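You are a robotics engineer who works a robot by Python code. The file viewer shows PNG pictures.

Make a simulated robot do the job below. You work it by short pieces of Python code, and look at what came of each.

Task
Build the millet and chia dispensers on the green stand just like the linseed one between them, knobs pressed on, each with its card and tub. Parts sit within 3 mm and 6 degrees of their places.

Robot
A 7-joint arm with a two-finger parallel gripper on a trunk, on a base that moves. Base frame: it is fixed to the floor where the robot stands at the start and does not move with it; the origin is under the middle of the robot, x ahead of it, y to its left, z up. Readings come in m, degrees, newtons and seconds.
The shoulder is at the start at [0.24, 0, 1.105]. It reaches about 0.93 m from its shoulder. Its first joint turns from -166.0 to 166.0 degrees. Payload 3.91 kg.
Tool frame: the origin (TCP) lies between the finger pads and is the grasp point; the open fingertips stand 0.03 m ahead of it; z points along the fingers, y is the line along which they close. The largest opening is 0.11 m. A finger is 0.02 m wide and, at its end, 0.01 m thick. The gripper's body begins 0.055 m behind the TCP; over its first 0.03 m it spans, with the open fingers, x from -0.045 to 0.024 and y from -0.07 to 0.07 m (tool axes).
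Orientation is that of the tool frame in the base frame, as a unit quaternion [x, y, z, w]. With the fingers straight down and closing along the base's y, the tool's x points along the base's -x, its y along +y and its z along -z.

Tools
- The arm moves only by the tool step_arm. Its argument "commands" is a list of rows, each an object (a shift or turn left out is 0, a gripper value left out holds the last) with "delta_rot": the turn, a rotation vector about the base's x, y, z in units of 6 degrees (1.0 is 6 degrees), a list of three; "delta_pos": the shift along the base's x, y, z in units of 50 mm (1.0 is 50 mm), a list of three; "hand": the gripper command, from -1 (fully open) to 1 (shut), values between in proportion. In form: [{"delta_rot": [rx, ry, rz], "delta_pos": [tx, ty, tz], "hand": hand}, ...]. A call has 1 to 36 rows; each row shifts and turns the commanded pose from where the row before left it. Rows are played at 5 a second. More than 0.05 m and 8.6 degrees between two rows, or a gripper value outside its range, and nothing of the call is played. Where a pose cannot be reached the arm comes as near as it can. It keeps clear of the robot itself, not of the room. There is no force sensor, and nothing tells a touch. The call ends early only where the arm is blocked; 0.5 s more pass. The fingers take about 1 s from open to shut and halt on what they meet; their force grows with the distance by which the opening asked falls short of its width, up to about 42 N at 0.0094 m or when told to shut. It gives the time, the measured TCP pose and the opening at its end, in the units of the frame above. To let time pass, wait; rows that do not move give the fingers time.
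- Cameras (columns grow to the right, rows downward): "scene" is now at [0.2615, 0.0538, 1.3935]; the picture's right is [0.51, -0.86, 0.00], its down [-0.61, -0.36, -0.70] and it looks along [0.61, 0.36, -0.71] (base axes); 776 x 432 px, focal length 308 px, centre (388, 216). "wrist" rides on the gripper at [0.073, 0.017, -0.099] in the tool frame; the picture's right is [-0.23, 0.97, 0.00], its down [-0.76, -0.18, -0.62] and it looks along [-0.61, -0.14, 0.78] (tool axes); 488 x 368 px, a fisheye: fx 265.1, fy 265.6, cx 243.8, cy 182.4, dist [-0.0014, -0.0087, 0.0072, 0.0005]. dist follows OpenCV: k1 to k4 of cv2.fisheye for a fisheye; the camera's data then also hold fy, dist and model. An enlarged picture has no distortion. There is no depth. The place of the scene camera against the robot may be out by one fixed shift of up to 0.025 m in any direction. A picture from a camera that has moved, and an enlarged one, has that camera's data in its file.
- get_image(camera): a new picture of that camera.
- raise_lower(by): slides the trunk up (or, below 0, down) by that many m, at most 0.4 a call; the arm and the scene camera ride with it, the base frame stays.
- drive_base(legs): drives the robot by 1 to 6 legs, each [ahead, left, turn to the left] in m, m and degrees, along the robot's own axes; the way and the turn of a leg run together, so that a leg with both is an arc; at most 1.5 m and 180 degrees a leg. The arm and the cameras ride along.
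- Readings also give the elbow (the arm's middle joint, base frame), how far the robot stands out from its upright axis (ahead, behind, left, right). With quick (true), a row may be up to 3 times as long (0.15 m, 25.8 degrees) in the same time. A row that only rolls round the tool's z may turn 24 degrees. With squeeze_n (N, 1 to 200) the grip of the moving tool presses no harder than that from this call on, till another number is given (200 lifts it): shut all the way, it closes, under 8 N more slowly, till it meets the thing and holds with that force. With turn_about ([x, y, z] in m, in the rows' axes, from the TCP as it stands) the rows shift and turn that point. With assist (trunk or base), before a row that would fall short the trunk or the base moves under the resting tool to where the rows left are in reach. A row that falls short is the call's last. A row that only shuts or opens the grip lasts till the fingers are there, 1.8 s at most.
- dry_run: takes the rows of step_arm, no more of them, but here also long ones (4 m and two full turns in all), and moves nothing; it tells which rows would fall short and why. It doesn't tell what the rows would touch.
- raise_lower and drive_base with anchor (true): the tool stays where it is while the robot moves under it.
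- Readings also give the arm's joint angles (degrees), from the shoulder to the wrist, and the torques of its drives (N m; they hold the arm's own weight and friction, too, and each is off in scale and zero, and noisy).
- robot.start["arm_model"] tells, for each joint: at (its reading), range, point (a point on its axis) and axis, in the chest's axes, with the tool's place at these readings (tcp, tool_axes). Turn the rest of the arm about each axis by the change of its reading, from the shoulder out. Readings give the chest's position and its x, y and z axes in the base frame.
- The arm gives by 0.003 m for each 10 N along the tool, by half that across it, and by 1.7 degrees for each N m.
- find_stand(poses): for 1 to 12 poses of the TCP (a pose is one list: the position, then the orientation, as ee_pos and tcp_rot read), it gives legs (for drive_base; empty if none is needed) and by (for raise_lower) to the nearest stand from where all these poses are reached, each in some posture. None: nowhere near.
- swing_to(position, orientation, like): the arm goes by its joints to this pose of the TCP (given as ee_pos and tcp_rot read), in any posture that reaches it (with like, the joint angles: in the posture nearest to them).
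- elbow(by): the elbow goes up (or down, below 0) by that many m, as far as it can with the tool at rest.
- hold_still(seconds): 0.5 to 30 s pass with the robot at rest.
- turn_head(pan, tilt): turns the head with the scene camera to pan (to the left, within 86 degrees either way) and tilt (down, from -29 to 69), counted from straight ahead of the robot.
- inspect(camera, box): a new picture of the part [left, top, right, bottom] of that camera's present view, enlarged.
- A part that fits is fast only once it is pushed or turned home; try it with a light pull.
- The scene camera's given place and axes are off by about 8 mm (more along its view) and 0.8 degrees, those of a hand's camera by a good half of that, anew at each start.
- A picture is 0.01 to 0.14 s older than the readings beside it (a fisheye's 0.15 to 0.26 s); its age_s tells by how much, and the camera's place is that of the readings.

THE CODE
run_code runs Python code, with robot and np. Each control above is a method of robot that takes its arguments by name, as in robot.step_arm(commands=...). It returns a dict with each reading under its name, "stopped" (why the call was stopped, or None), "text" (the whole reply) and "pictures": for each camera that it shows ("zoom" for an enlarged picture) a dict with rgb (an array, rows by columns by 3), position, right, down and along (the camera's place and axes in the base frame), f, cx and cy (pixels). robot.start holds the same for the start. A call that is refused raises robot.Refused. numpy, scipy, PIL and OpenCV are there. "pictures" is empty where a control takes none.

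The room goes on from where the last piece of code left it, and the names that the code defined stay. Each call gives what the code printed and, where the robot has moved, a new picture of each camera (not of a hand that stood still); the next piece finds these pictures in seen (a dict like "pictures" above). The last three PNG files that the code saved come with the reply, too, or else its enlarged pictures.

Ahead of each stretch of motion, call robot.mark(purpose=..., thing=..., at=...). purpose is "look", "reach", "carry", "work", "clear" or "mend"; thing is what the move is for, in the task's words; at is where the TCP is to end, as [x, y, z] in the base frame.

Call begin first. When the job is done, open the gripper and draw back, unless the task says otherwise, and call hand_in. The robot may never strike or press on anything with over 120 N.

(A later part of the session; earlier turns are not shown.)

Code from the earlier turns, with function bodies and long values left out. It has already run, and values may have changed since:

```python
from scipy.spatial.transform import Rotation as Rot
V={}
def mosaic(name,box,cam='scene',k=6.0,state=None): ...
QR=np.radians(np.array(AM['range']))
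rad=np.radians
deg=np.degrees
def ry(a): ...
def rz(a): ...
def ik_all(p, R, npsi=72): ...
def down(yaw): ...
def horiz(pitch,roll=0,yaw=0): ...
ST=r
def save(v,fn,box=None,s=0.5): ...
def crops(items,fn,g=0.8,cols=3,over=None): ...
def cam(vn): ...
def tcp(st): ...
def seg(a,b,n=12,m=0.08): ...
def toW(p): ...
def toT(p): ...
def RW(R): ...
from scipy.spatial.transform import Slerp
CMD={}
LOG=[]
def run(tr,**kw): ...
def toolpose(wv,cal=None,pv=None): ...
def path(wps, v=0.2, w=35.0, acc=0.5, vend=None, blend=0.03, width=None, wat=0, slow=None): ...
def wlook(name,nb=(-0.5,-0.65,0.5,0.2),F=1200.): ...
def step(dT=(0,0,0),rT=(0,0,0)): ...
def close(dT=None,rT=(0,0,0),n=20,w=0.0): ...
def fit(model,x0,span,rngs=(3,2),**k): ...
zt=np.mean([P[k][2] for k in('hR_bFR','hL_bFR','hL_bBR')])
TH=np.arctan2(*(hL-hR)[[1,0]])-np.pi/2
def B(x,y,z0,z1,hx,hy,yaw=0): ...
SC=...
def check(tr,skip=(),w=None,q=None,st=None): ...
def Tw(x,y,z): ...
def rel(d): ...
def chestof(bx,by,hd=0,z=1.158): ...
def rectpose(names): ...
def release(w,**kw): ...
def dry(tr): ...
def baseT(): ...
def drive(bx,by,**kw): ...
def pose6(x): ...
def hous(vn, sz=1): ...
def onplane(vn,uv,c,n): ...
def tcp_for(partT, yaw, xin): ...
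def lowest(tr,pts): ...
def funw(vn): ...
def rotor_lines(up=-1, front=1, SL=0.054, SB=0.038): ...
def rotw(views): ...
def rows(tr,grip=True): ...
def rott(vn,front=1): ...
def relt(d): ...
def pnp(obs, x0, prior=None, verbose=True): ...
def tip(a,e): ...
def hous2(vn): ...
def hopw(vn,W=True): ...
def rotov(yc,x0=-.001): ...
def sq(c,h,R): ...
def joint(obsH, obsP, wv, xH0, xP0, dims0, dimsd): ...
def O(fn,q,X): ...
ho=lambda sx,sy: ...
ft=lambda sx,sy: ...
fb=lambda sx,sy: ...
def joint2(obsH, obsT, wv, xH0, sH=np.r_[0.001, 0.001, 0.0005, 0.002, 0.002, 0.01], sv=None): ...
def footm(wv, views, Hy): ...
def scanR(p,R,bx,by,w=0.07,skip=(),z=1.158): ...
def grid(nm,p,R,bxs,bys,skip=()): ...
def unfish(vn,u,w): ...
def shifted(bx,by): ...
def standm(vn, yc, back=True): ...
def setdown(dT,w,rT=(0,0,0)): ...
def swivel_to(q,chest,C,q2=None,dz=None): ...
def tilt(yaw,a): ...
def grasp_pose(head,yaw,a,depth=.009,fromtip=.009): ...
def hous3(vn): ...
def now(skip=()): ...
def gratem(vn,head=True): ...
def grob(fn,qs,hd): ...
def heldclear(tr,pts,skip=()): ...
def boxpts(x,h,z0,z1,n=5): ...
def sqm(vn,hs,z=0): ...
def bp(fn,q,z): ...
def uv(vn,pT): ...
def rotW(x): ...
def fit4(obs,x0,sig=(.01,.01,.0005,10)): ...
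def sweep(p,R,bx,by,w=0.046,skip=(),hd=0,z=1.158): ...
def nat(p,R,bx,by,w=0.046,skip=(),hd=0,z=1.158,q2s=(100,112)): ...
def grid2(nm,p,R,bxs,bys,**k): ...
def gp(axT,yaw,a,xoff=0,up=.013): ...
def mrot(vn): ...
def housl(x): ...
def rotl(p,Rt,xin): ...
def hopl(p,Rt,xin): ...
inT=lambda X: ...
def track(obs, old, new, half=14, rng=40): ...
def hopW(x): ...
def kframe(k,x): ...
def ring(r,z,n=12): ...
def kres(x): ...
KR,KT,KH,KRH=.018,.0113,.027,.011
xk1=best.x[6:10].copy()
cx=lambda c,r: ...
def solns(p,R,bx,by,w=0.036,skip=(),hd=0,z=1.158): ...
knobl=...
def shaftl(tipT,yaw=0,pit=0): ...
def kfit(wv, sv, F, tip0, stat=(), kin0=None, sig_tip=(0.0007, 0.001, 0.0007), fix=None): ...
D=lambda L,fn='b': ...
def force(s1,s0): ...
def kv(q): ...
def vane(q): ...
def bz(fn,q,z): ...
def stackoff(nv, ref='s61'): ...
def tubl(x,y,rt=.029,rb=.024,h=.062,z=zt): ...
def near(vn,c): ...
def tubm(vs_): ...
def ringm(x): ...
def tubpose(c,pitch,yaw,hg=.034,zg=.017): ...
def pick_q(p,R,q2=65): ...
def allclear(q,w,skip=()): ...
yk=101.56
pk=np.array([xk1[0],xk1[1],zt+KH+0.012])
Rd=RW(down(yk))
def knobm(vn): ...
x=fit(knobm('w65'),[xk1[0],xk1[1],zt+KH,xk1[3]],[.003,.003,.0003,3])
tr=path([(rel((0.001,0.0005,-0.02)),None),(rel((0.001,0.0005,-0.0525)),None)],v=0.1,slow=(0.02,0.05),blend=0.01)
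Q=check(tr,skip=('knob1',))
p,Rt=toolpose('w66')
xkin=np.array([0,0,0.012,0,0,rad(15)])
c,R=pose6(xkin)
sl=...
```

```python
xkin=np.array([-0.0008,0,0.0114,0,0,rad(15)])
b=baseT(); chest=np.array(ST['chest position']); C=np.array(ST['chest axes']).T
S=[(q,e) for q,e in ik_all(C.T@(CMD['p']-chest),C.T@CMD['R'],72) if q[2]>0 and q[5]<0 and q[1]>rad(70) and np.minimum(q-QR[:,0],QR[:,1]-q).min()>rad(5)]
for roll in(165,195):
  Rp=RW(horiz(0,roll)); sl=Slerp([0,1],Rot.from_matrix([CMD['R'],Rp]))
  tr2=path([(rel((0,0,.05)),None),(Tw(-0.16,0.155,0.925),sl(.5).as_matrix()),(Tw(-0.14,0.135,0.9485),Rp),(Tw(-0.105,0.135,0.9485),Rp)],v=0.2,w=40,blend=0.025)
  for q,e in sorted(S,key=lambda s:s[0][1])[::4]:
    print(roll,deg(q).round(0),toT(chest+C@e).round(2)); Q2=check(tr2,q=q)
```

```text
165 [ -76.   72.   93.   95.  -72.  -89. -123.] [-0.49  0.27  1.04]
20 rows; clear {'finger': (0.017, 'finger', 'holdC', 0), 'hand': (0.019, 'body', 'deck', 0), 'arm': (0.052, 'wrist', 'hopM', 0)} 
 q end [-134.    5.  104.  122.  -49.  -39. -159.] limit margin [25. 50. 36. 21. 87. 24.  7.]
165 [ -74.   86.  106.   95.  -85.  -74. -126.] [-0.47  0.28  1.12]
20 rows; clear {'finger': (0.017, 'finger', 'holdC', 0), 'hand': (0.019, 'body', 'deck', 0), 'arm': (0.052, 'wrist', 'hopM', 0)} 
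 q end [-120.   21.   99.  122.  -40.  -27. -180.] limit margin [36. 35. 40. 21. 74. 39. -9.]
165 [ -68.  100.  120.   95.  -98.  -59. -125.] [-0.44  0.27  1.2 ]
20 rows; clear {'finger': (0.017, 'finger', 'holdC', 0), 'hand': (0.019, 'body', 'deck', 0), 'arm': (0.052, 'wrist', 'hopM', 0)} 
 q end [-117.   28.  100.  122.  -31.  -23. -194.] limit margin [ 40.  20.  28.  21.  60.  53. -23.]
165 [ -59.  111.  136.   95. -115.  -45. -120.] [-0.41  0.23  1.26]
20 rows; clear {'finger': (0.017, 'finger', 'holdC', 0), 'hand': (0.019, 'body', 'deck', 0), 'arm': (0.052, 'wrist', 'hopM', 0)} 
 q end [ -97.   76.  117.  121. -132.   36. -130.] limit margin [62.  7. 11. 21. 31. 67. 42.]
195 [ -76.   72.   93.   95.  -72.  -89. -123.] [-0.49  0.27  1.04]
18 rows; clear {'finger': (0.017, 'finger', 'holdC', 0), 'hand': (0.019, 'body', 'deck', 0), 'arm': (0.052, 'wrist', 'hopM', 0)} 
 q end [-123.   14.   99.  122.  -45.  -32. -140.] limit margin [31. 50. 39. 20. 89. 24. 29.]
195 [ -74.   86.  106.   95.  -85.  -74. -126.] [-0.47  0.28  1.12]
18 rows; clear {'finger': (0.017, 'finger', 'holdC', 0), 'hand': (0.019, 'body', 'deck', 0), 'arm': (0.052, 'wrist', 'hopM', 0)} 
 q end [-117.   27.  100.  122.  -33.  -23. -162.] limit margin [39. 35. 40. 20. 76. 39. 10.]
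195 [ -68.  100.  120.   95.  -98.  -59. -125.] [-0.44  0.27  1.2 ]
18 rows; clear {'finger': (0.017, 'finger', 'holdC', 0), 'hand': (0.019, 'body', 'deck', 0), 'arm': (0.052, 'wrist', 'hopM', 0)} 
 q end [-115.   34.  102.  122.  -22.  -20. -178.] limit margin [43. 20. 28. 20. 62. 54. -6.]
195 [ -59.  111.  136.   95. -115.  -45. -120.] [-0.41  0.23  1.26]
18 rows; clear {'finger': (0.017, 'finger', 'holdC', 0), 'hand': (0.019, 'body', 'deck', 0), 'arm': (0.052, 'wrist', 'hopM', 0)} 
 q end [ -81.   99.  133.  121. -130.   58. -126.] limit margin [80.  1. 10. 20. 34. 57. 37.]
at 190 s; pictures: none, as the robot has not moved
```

```python
Rp=RW(horiz(0,165)); sl=Slerp([0,1],Rot.from_matrix([CMD['R'],Rp]))
tr2=path([(rel((-0.002,0.002,.055)),None),(Tw(-0.155,0.16,0.925),sl(.5).as_matrix()),(Tw(-0.135,0.135,0.9485),Rp),(Tw(-0.104,0.135,0.9485),Rp)],v=0.2,w=40,blend=0.025)
Q2=check(tr2); heldclear(tr2,boxpts(xkin,(.018,.018),0,.027))
if dry(tr2):
    robot.mark(purpose='carry',thing='knob for the millet dispenser',at=[float(x) for x in Tw(-0.074,0.135,0.947)])
    run(tr2,squeeze_n=200); print(now())
    wlook('w67',nb=(-0.35,-0.55,0.35,0.15)); mosaic('s67',(260,100,390,172),state=ST)
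    its=[('w67',375,430,260,1.5),('s67',*uv('s67',(-.06,.135,.946)),97.5,4),('w67',375,320,78,5),('s67',*uv('s67',(-.046,.135,.946)),48.75,8)]
    crops(its,'b.png',0.5,2)
```

```text
20 rows; clear {'finger': (0.017, 'finger', 'holdC', 0), 'hand': (0.019, 'body', 'deck', 0), 'arm': (0.053, 'wrist', 'hopM', 0)} 
 q end [-110.   -4.   75.  121.  -50.  -45. -150.] limit margin [54. 55. 65. 22. 96. 13. 22.]
held 11table 19cardC 18cardC 19cardC 22cardC 28cardC 34cardC 38cardC 42cardC 47cardC 52cardC 56deck 55deck 54deck 52deck 50deck 49deck 46deck 34deck 26hopM
['every row is in reach']
t 194.7 stop None T [-0.1055  0.1346  0.95  ] err mm [-1.5 -0.4  1.5] deg [-0.05  0.01 -0.08] w 0.0335 
 q [-110.4, -4.6, 75.0, 121.5, -50.6, -46.0, -149.4] tau [-0.81, -0.31, 1.06, 7.78, -0.8, 0.8, 0.06] elbowT [-0.576 -0.059  0.797] chest z 1.1579
{'finger': (0.036, 'finger', 'hopM'), 'hand': (0.076, 'body', 'cardC'), 'arm': (0.107, 'flange', 'cardC')}
w67 tool T [-0.106   0.1365  0.9481] vs cmd [-2.   1.5 -0.4] [ 0.06  0.07 -0.18]
at 195 s; pictures: scene, wrist, b.png
```

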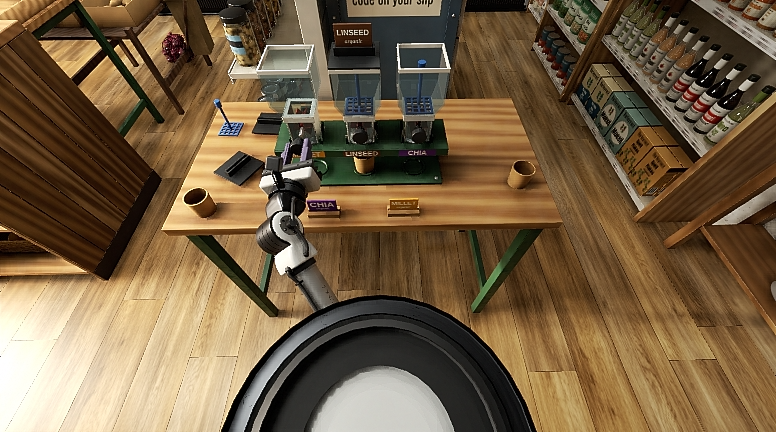

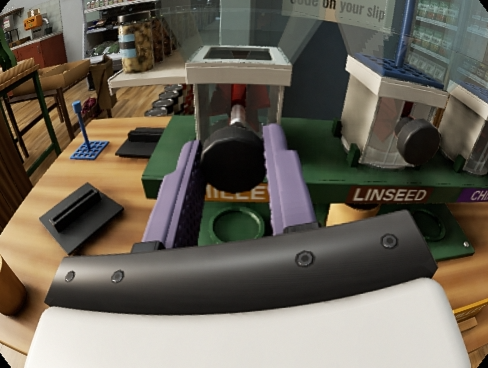

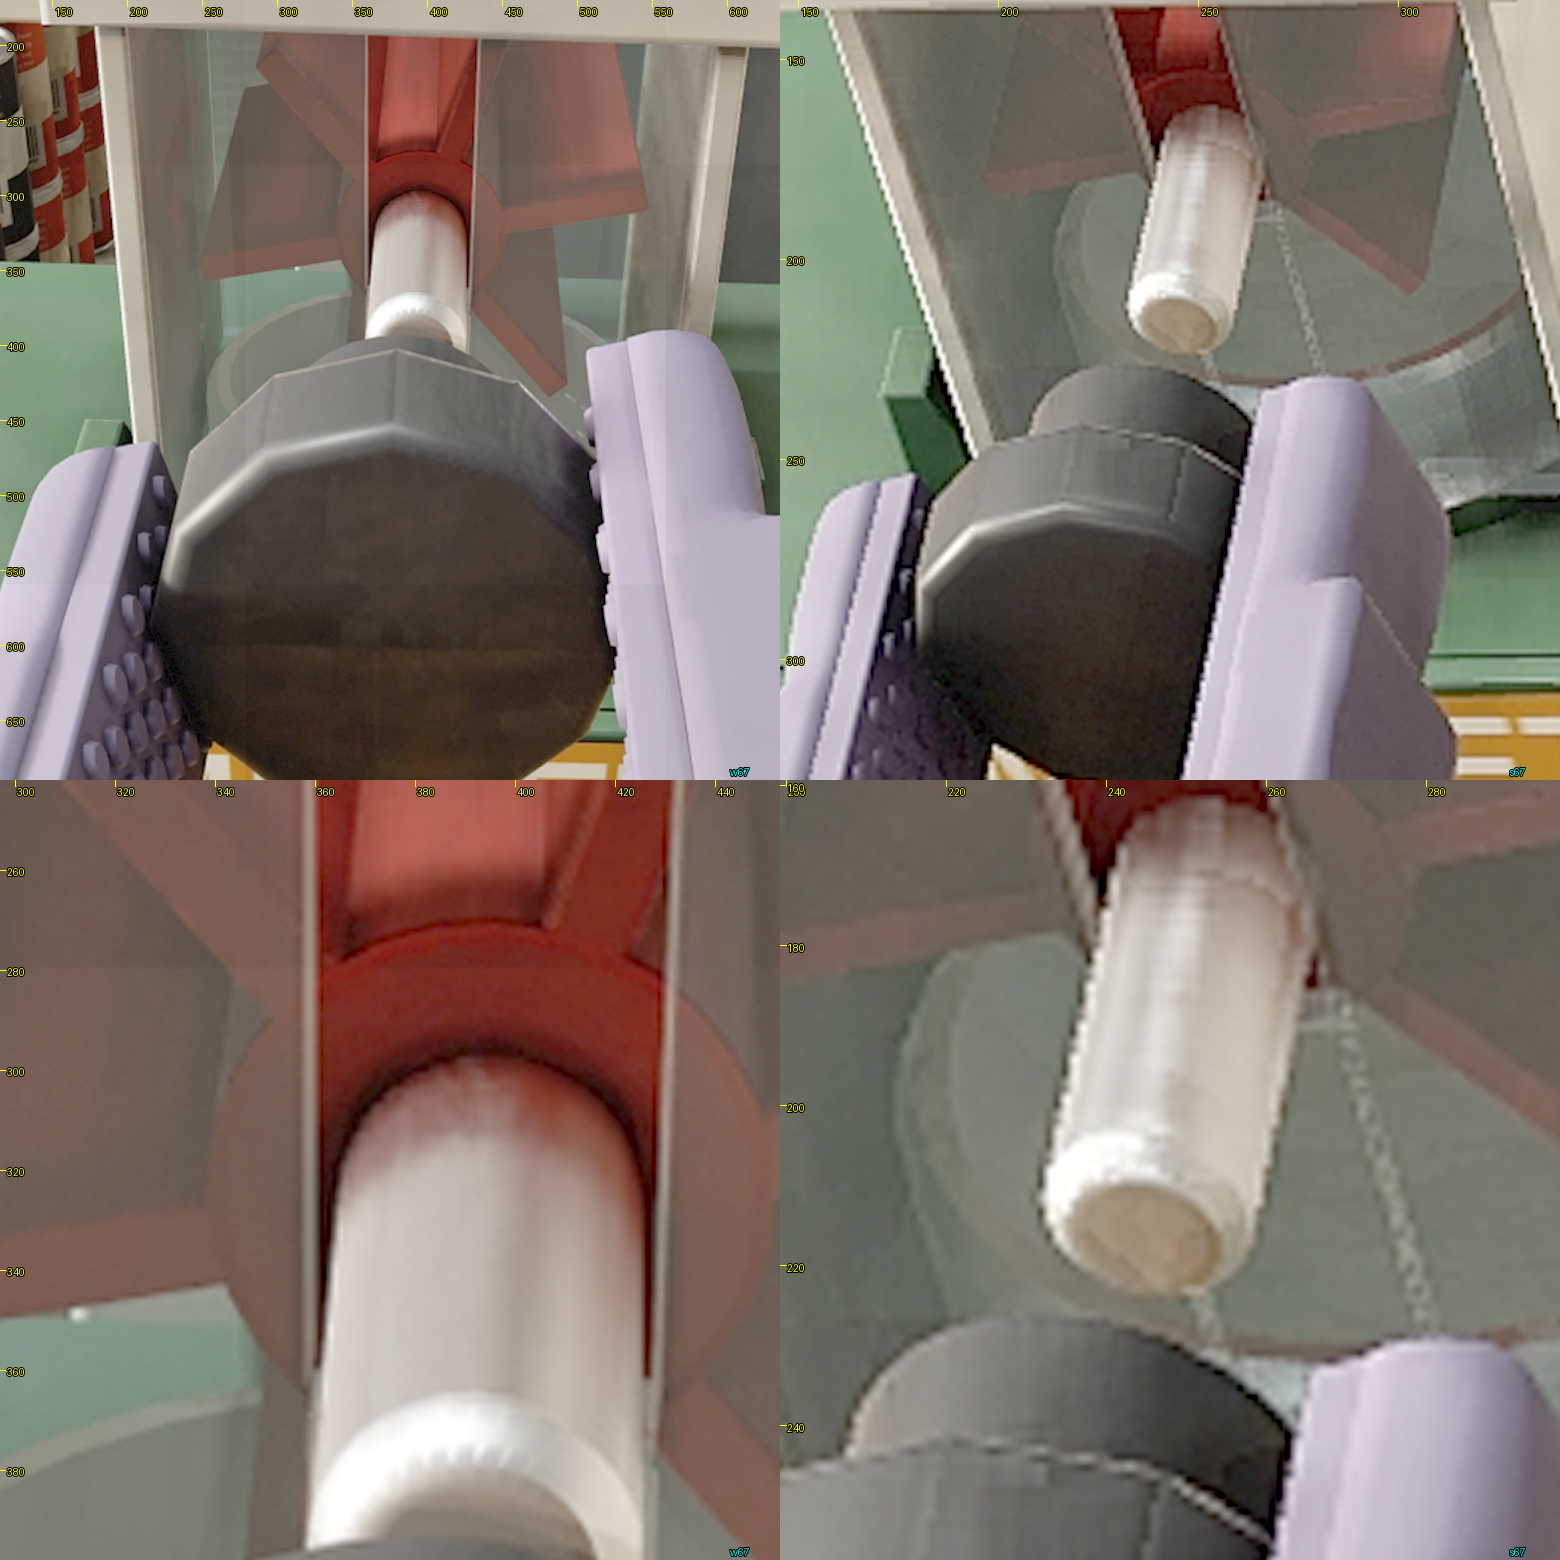

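```python
F3=dict(base=D([(338,1160),(390,1083),(487,1054),(585,1085),(638,1160),(1130,835),(1200,797),(1275,825)]),
 ch=D([(325,1485),(390,1418),(485,1391),(580,1425),(632,1490),(307,1530),(646,1540),(1043,1205),(1255,1235),(1140,1132)]),
 tip=D([(375,1520),(425,1478),(485,1464),(545,1484),(588,1535),(1155,1297),(1070,1225),(1135,1180),(1222,1240)]),
 lo=D([(397,349),(274,378),(519,382),(190,453),(1085,427),(985,445),(1185,445),(930,500)]),
 up=D([(585,734),(917,640),(992,737)]),hub=D([(1065,1317),(880,1395),(1240,1395),(400,336),(340,351),(470,355)]))
x,d=kfit('w67','s67',F3,[-.0516,.1353,.9464],sig_tip=(.001,.001,.0004))
```

```text
rms 2.15 max 9.4 tip [-0.0516  0.1351  0.9465] shaft yaw,pitch [0.36 0.13] shape [0.0048 0.0035 0.0018 0.0262] 
 knob in hand [-0.0008 -0.      0.011 ] [-0.7  0.4 -0.8] knob axis yaw,up [-0.64  0.64] pv [ 0.4 -0.5 -3.3] 
 tip - hub mouth (mm) [15.85 -0.55  1.95] sd [0.33 0.14 0.22]
at 195 s; pictures: none, as the robot has not moved
```

```python
F3['lo']=D([(397,349),(274,378),(519,382),(190,453),(1085,427),(985,445),(1185,445)]); F3['up']=D([(585,734),(992,737)])
x,d=kfit('w67','s67',F3,[-.0516,.1353,.9464],sig_tip=(.001,.001,.0004))
F3['up']=D([(585,734)]); x,d=kfit('w67','s67',F3,[-.0516,.1353,.9464],sig_tip=(.001,.001,.0004))
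```

```text
rms 1.6 max 7.5 tip [-0.0518  0.135   0.9466] shaft yaw,pitch [0.46 0.11] shape [0.0048 0.0035 0.0018 0.0262] 
 knob in hand [-0.0009  0.0001  0.011 ] [-0.2  0.8 -0.9] knob axis yaw,up [0.09 0.89] pv [-0.1 -0.9 -3.3] 
 tip - hub mouth (mm) [16.13 -0.59  1.84] sd [0.35 0.15 0.22]
rms 0.92 max 3.1 tip [-0.0517  0.1351  0.9466] shaft yaw,pitch [0.33 0.12] shape [0.0048 0.0035 0.0018 0.0262] 
 knob in hand [-0.0007 -0.      0.0109] [-0.5  0.5 -0.3] knob axis yaw,up [-0.44  0.56] pv [-0.1 -0.6 -2.9] 
 tip - hub mouth (mm) [16.44 -0.71  1.67] sd [0.36 0.15 0.23]
at 195 s; pictures: none, as the robot has not moved
```

```python
robot.mark(purpose='work',thing='press the knob on the millet shaft',at=[float(x) for x in Tw(-0.0745,0.135,0.947)])
run([step((0.004,-0.0007,0.0019)),step((0.009,-0.0007,0.0019)),step((0.012,-0.0007,0.0019))])
wlook('w68',nb=(-0.35,-0.55,0.35,0.15)); mosaic('s68',(260,100,390,172),state=ST)
def trk(F,old,new,half,rng,pred=None):
    return {k:[(vn,q) for vn,q,_ in track([(vn,q,None) for vn,q in L],old,new,half,rng)] for k,L in F.items()}
its=[('w68',375,430,260,1.5),('s68',*uv('s67',(-.06,.135,.946)),97.5,4),('w68',375,340,78,5),('s68',*uv('s67',(-.046,.135,.946)),48.75,8)]
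crops(its,'b.png',0.5,2)
```

```text
t 195.7 stop None T [-0.0929  0.134   0.9512] err mm [-0.9 -0.3  0.8] deg [ 0.13  0.15 -0.1 ] w 0.0335 
 q [-111.1, 3.9, 81.7, 119.9, -47.9, -39.1, -158.6] tau [-0.98, 0.96, -0.17, 7.66, -0.48, 1.08, -0.03] elbowT [-0.593 -0.009  0.798] chest z 1.158
w68 tool T [-0.0932  0.1342  0.9512] vs cmd [-1.2 -0.1  0.8] [ 0.08  0.09 -0.19]
at 196 s; pictures: scene, wrist, b.png
```

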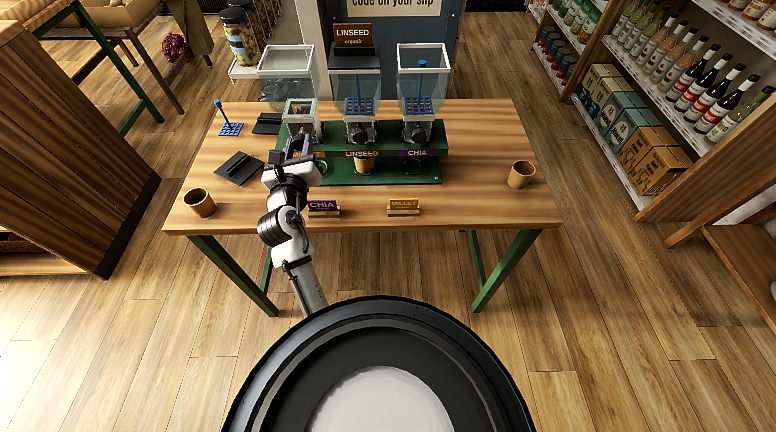

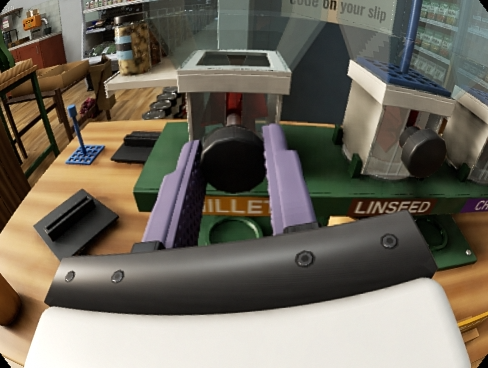

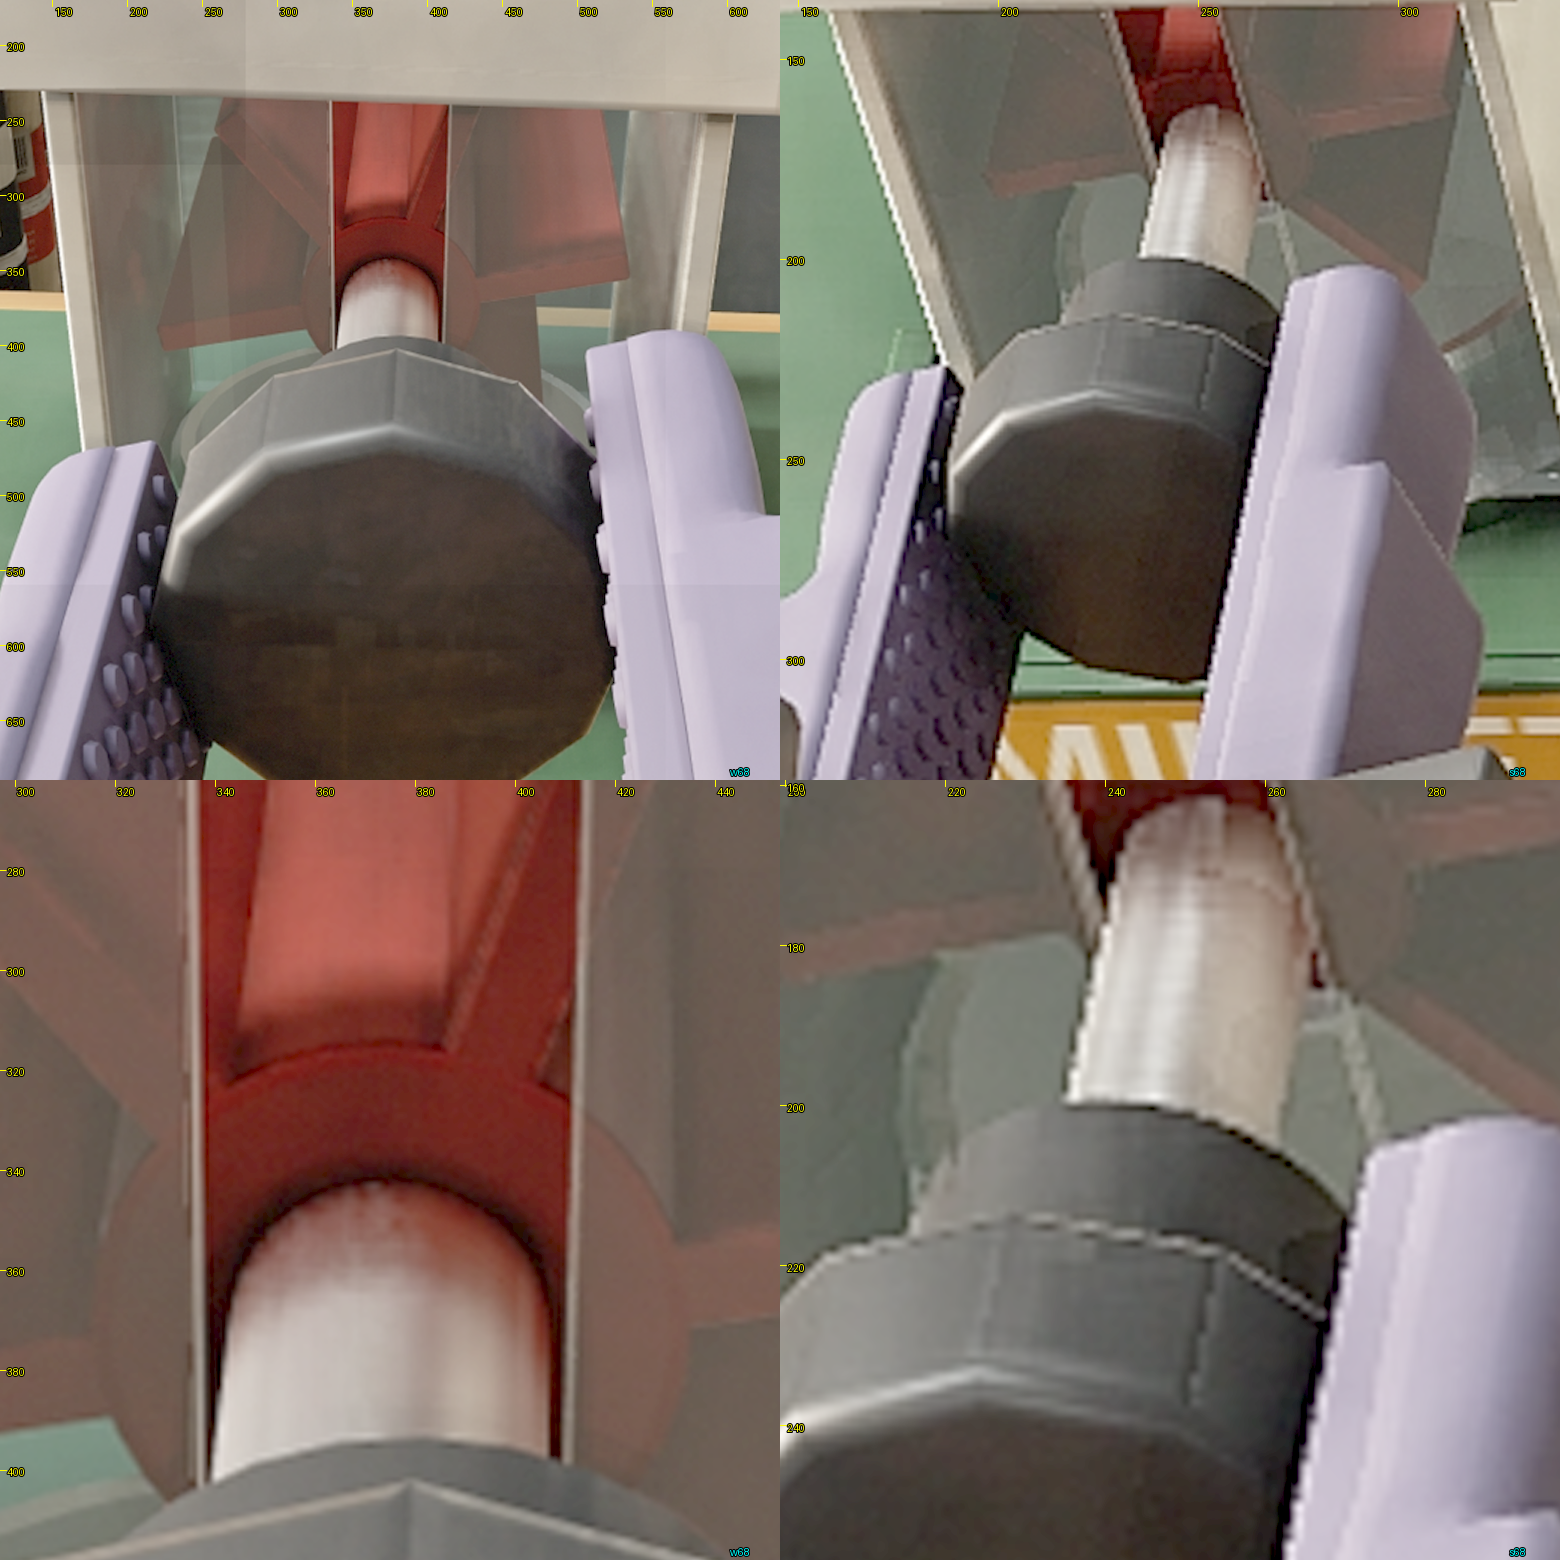

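```python
F4=dict(base=D([(237,1285),(295,1208),(388,1178),(488,1208),(548,1285),(1130,835),(1200,797),(1275,825)]),
 lo=D([(397,349),(274,378),(519,382),(190,453),(1115,315),(1014,336),(1214,333)]),
 up=D([(585,734),(1188,681),(1088,669)]),hub=D([(1120,1101),(935,1180),(1300,1180),(400,336),(340,351),(470,355)]))
x,d=kfit('w68','s68',F4,[-.0517,.1351,.9466],sig_tip=(.0003,.0003,.0003),kin0=np.r_[-.0007,0,.011,0,0,rad(15)])
```

```text
rms 1.01 max 2.6 tip [-0.0517  0.1352  0.9467] shaft yaw,pitch [ 0.35 -0.02] shape [0.0048 0.0036 0.0018 0.0262] 
 knob in hand [-0.0005  0.      0.0106] [-0.2  0.7 -0.3] knob axis yaw,up [-0.28  0.52] pv [-0.7  0.1 -2.9] 
 tip - hub mouth (mm) [ 4.88  1.48 -1.09] sd [0.48 0.31 0.32]
at 196 s; pictures: none, as the robot has not moved
```

```python
run([step((d,0.0010,-0.0007)) for d in(.0015,.004,.007,.010,.0125)])
lag=((tcp(ST)[0]-CMD['p'])@rz(TH))[0]; s0=LOG[-1]; print('lag',lag,force(LOG[-1],LOG[-2]))
if lag>-0.003:
    run([step((d,0,0)) for d in(.003,.006,.009,.012,.0145,.0165,.0165)]); print('force',force(LOG[-1],s0))
wlook('w69',nb=(-0.35,-0.55,0.35,0.15)); mosaic('s69',(260,100,390,172),state=ST)
its=[('w69',375,400,260,1.5),('s69',*uv('s69',(-.05,.135,.946)),97.5,4),('s69',*uv('s69',(-.05,0,.946)),97.5,4)]
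crops(its,'b.png',0.5,2)
```

```text
t 196.9 stop None T [-0.0801  0.1362  0.9496] err mm [-0.6  0.9 -0.1] deg [-0.03  0.17 -0.1 ] w 0.0335 
 q [-101.3, 8.0, 74.8, 117.9, -46.2, -35.8, -163.2] tau [-1.78, 2.93, -0.81, 7.74, -0.49, 1.16, 0.01] elbowT [-0.593  0.015  0.802] chest z 1.1581
lag -0.0005524706092318734 [-1.4  1.1  0.3]
t 198.4 stop None T [-0.0715  0.1359  0.9549] err mm [-8.5  0.6  5.2] deg [ 0.13  0.05 -0.26] w 0.0335 
 q [-92.0, 9.2, 66.5, 116.4, -45.4, -35.3, -164.5] tau [1.24, 5.51, 0.85, 5.91, -0.32, 1.6, 0.01] elbowT [-0.589  0.025  0.804] chest z 1.1583
force [23.3  2.8  2.1]
w69 tool T [-0.0717  0.137   0.9536] vs cmd [-8.7  1.7  3.9] [ 0.05  0.13 -0.38]
at 198 s; pictures: scene, wrist, b.png
```

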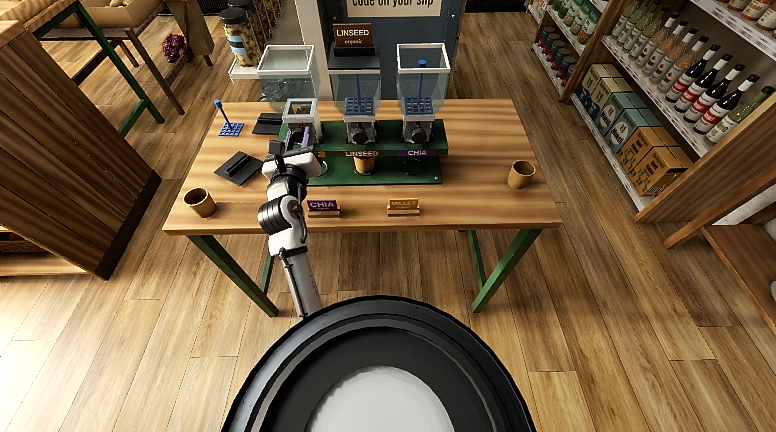

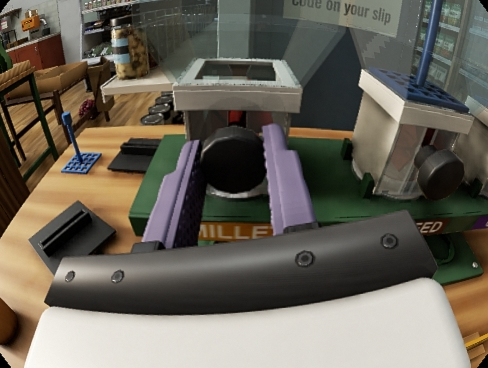

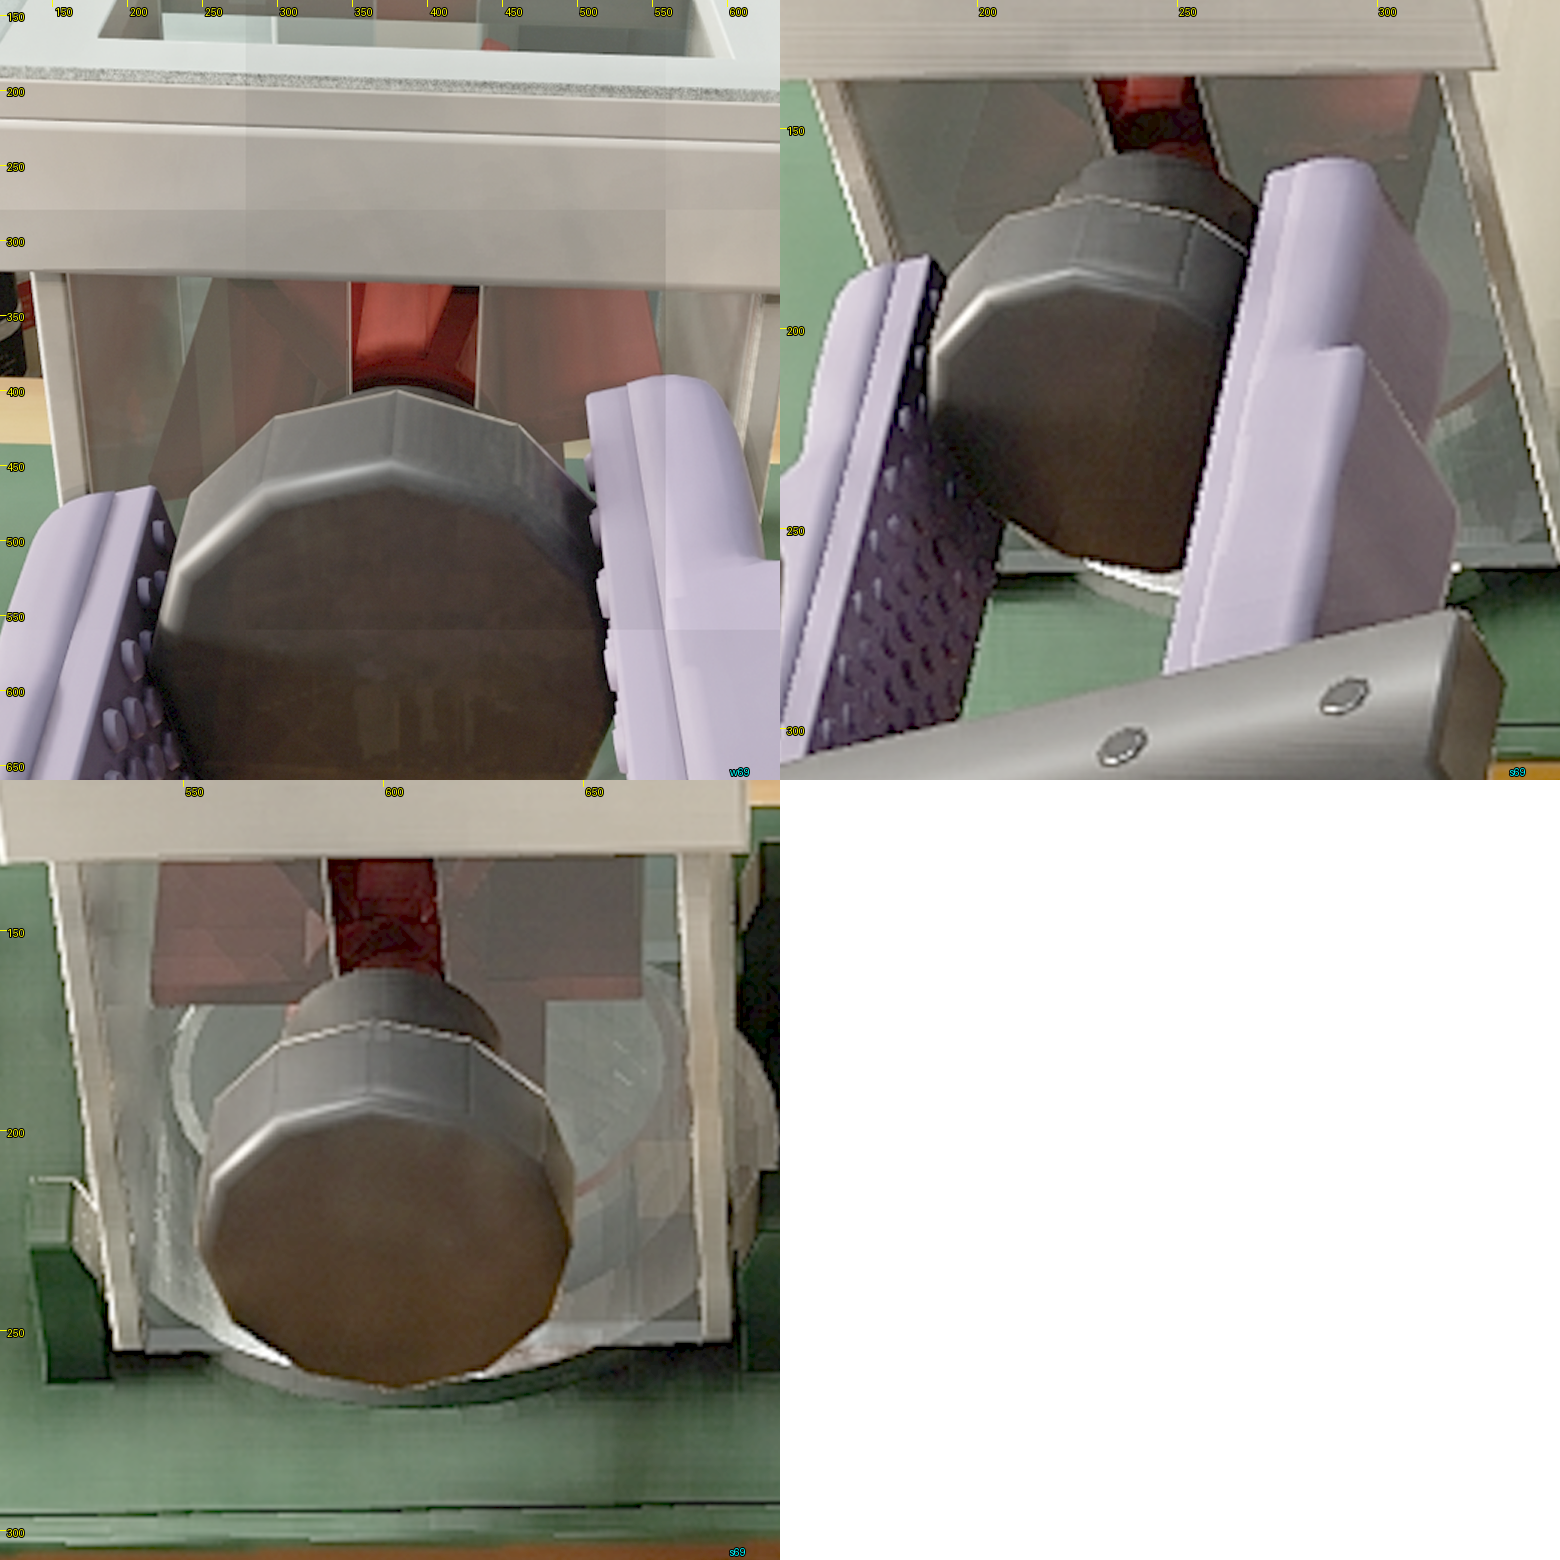

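```python
run([step((-.003,0,0)),step((-.006,0,0)),step((-.0085,0,0),(2,0,0)),step((-.0102,0,0),(5,0,0))])
wlook('w70',nb=(-0.35,-0.55,0.35,0.15)); mosaic('s70',(260,100,390,172),state=ST)
its=[('w70',375,400,260,1.5),('s70',*uv('s70',(-.05,.135,.946)),97.5,4),('w69',375,400,260,1.5),('s70',*uv('s70',(-.05,0,.946)),97.5,4)]
crops(its,'b.png',0.5,2)
```

```text
t 199.5 stop None T [-0.0768  0.1362  0.9495] err mm [-3.6  0.9 -0.2] deg [-0.16 -0.32 -0.28] w 0.0335 
 q [-94.2, 7.1, 67.3, 117.0, -46.9, -35.9, -156.7] tau [-1.07, 4.27, -0.47, 7.68, -0.31, 0.82, -0.02] elbowT [-0.588  0.01   0.804] chest z 1.1569
w70 tool T [-0.0756  0.1376  0.9504] vs cmd [-2.4  2.3  0.7] [-0.23 -0.24 -0.21]
at 200 s; pictures: scene, wrist, b.png
```

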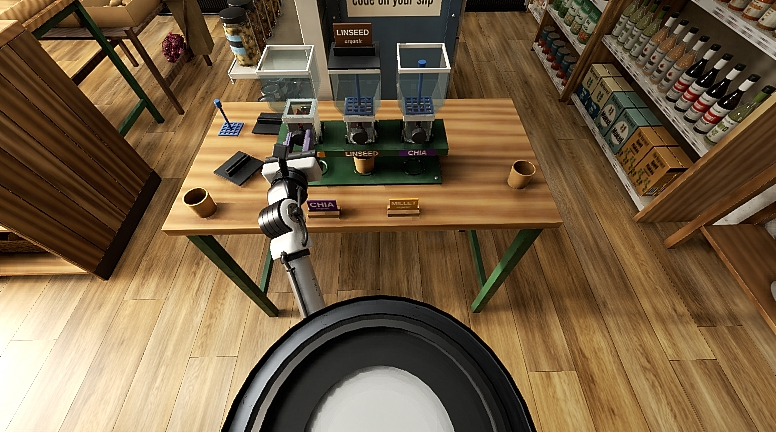

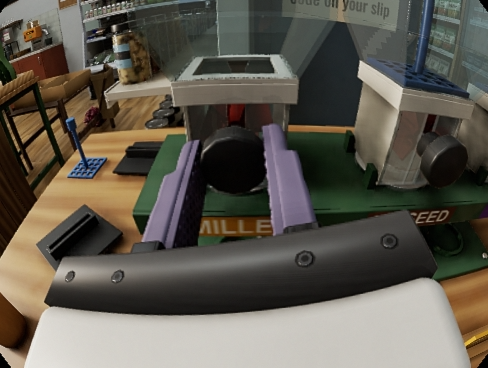

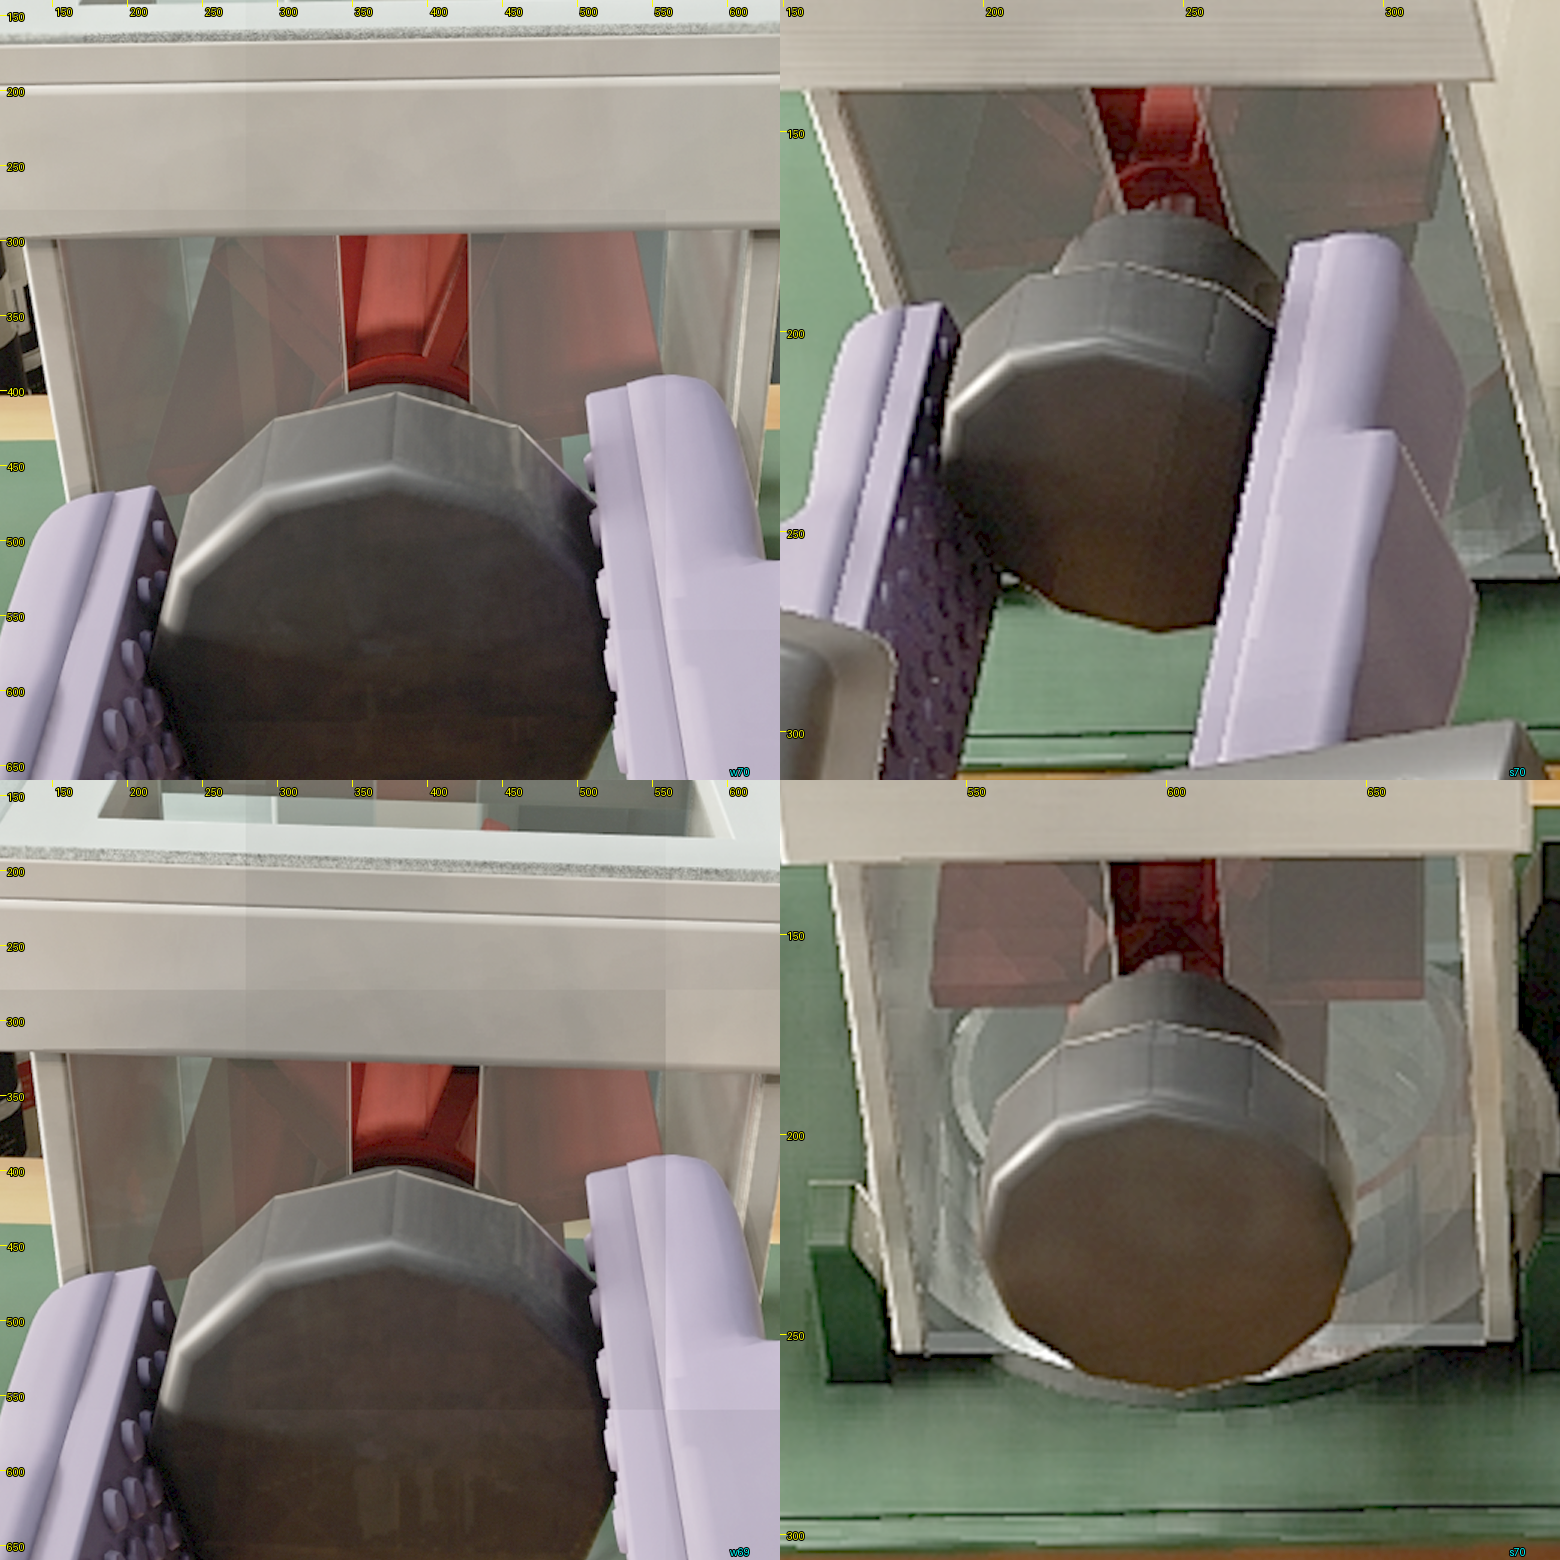

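```python
print('knob',bz('b',(1125,263),.9645),bz('b',(1158,1022),.9645))
print('vanes',bz('b',(947,269),.9452),bz('b',(1432,216),.9452),'lin',bz('b',(932,1008),.9452),bz('b',(1423,997),.9452))
print('foot',bz('b',(1495,79),.970),bz('b',(800,91),.970),'lin',bz('b',(1527,851),.970),bz('b',(785,862),.970))
print('housing',bz('b',(1540,579),.9061),'lin',bz('b',(1300,1346),.9061))
```

```text
knob [-0.0542, 0.1343] [-0.0512, -0.0003]
vanes [-0.031, 0.1594] [-0.0242, 0.1133] lin [-0.0248, 0.024] [-0.0243, -0.0238]
foot [-0.0354, 0.1011] [-0.0356, 0.166] lin [-0.0342, -0.0349] [-0.0342, 0.0348]
housing [-0.0322, 0.1094] lin [-0.0297, -0.0096]
at 200 s; pictures: none, as the robot has not moved
```

```python
its=[(vn,*uv(vn,(-.03,.115,z)),48,4) for z in(.970,.906) for vn in('s56','s68','s69','s70')]
ov=[toW(np.array([[-.0342,.0998,.970],[-.0342,.1702,.970]])),toW(np.array([[.03,.0998,.970],[-.0342,.0998,.970]])),toW(np.array([[-.0297,.1663,.9061],[-.0297,.1038,.9061],[-.0297,.1038,.96]]))]
crops(its,'a.png',0.6,4,over=ov)
```

```text
at 200 s; pictures: a.png
```

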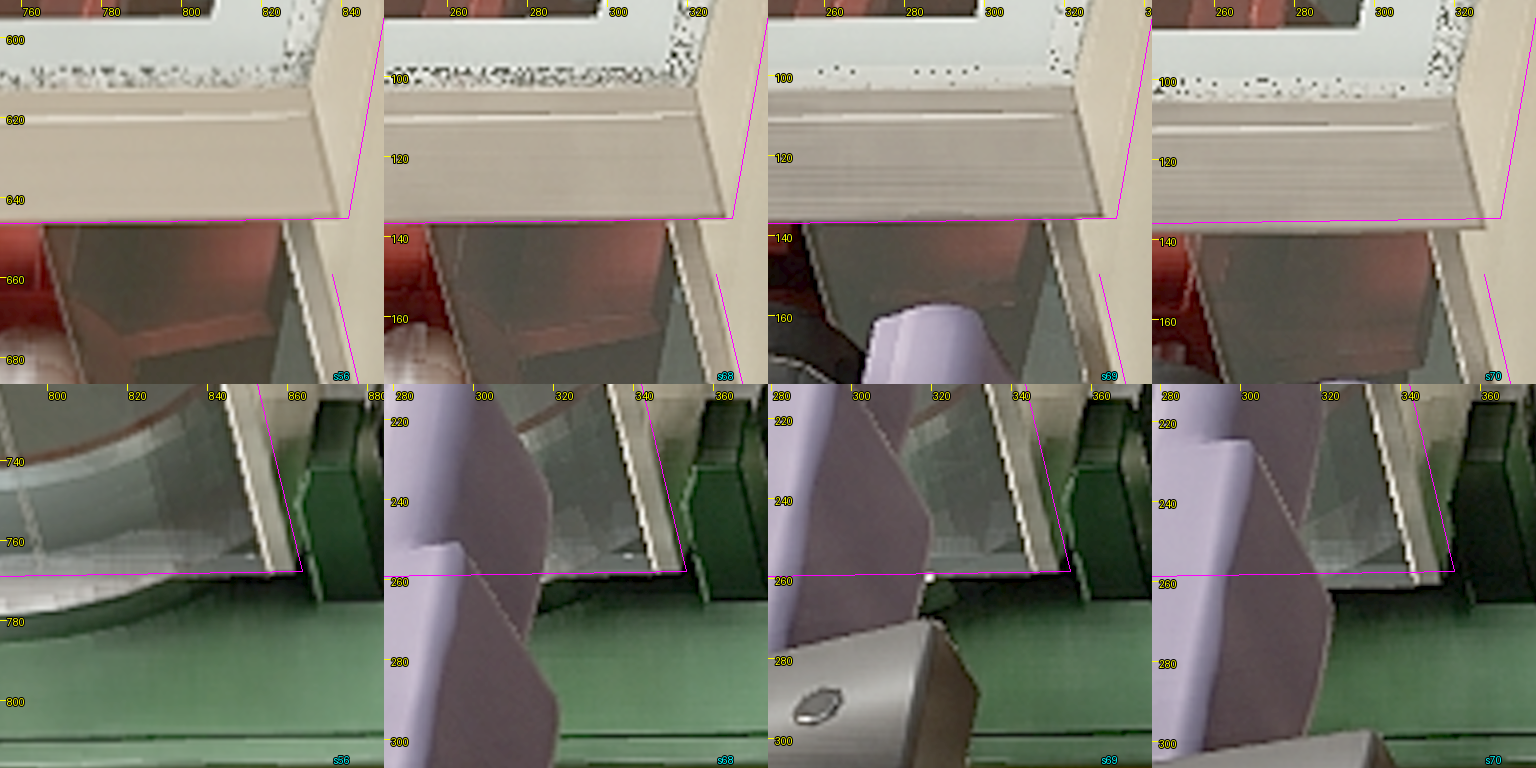

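```python
run([step((0.001,-0.0004,0)),step((0.002,-0.0008,0))])
mosaic('s71',(260,100,390,172),state=ST)
its=[(vn,*uv(vn,(-.03,.115,z)),48,4) for z in(.970,.906) for vn in('s70','s71')]+[('s71',*uv('s71',(-.05,y,.96)),48,4) for y in(.135,0)]
ov2=ov+[toW(np.array([-.0512,y-.0003,.9465])+ring(.018,0)[list(range(12))+[0]]@ry(rad(90)).T) for y in(.135,0)]
crops(its,'a.png',0.6,2,over=ov2)
```

```text
t 200.1 stop None T [-0.073   0.1361  0.9493] err mm [-1.8  1.6 -0.4] deg [-0.22 -0.14 -0.21] w 0.0335 
 q [-93.5, 7.8, 67.2, 116.7, -46.5, -35.6, -157.6] tau [-1.37, 4.49, -0.65, 7.51, -0.52, 1.12, 0.02] elbowT [-0.587  0.016  0.805] chest z 1.1569
at 200 s; pictures: scene, wrist, a.png
```

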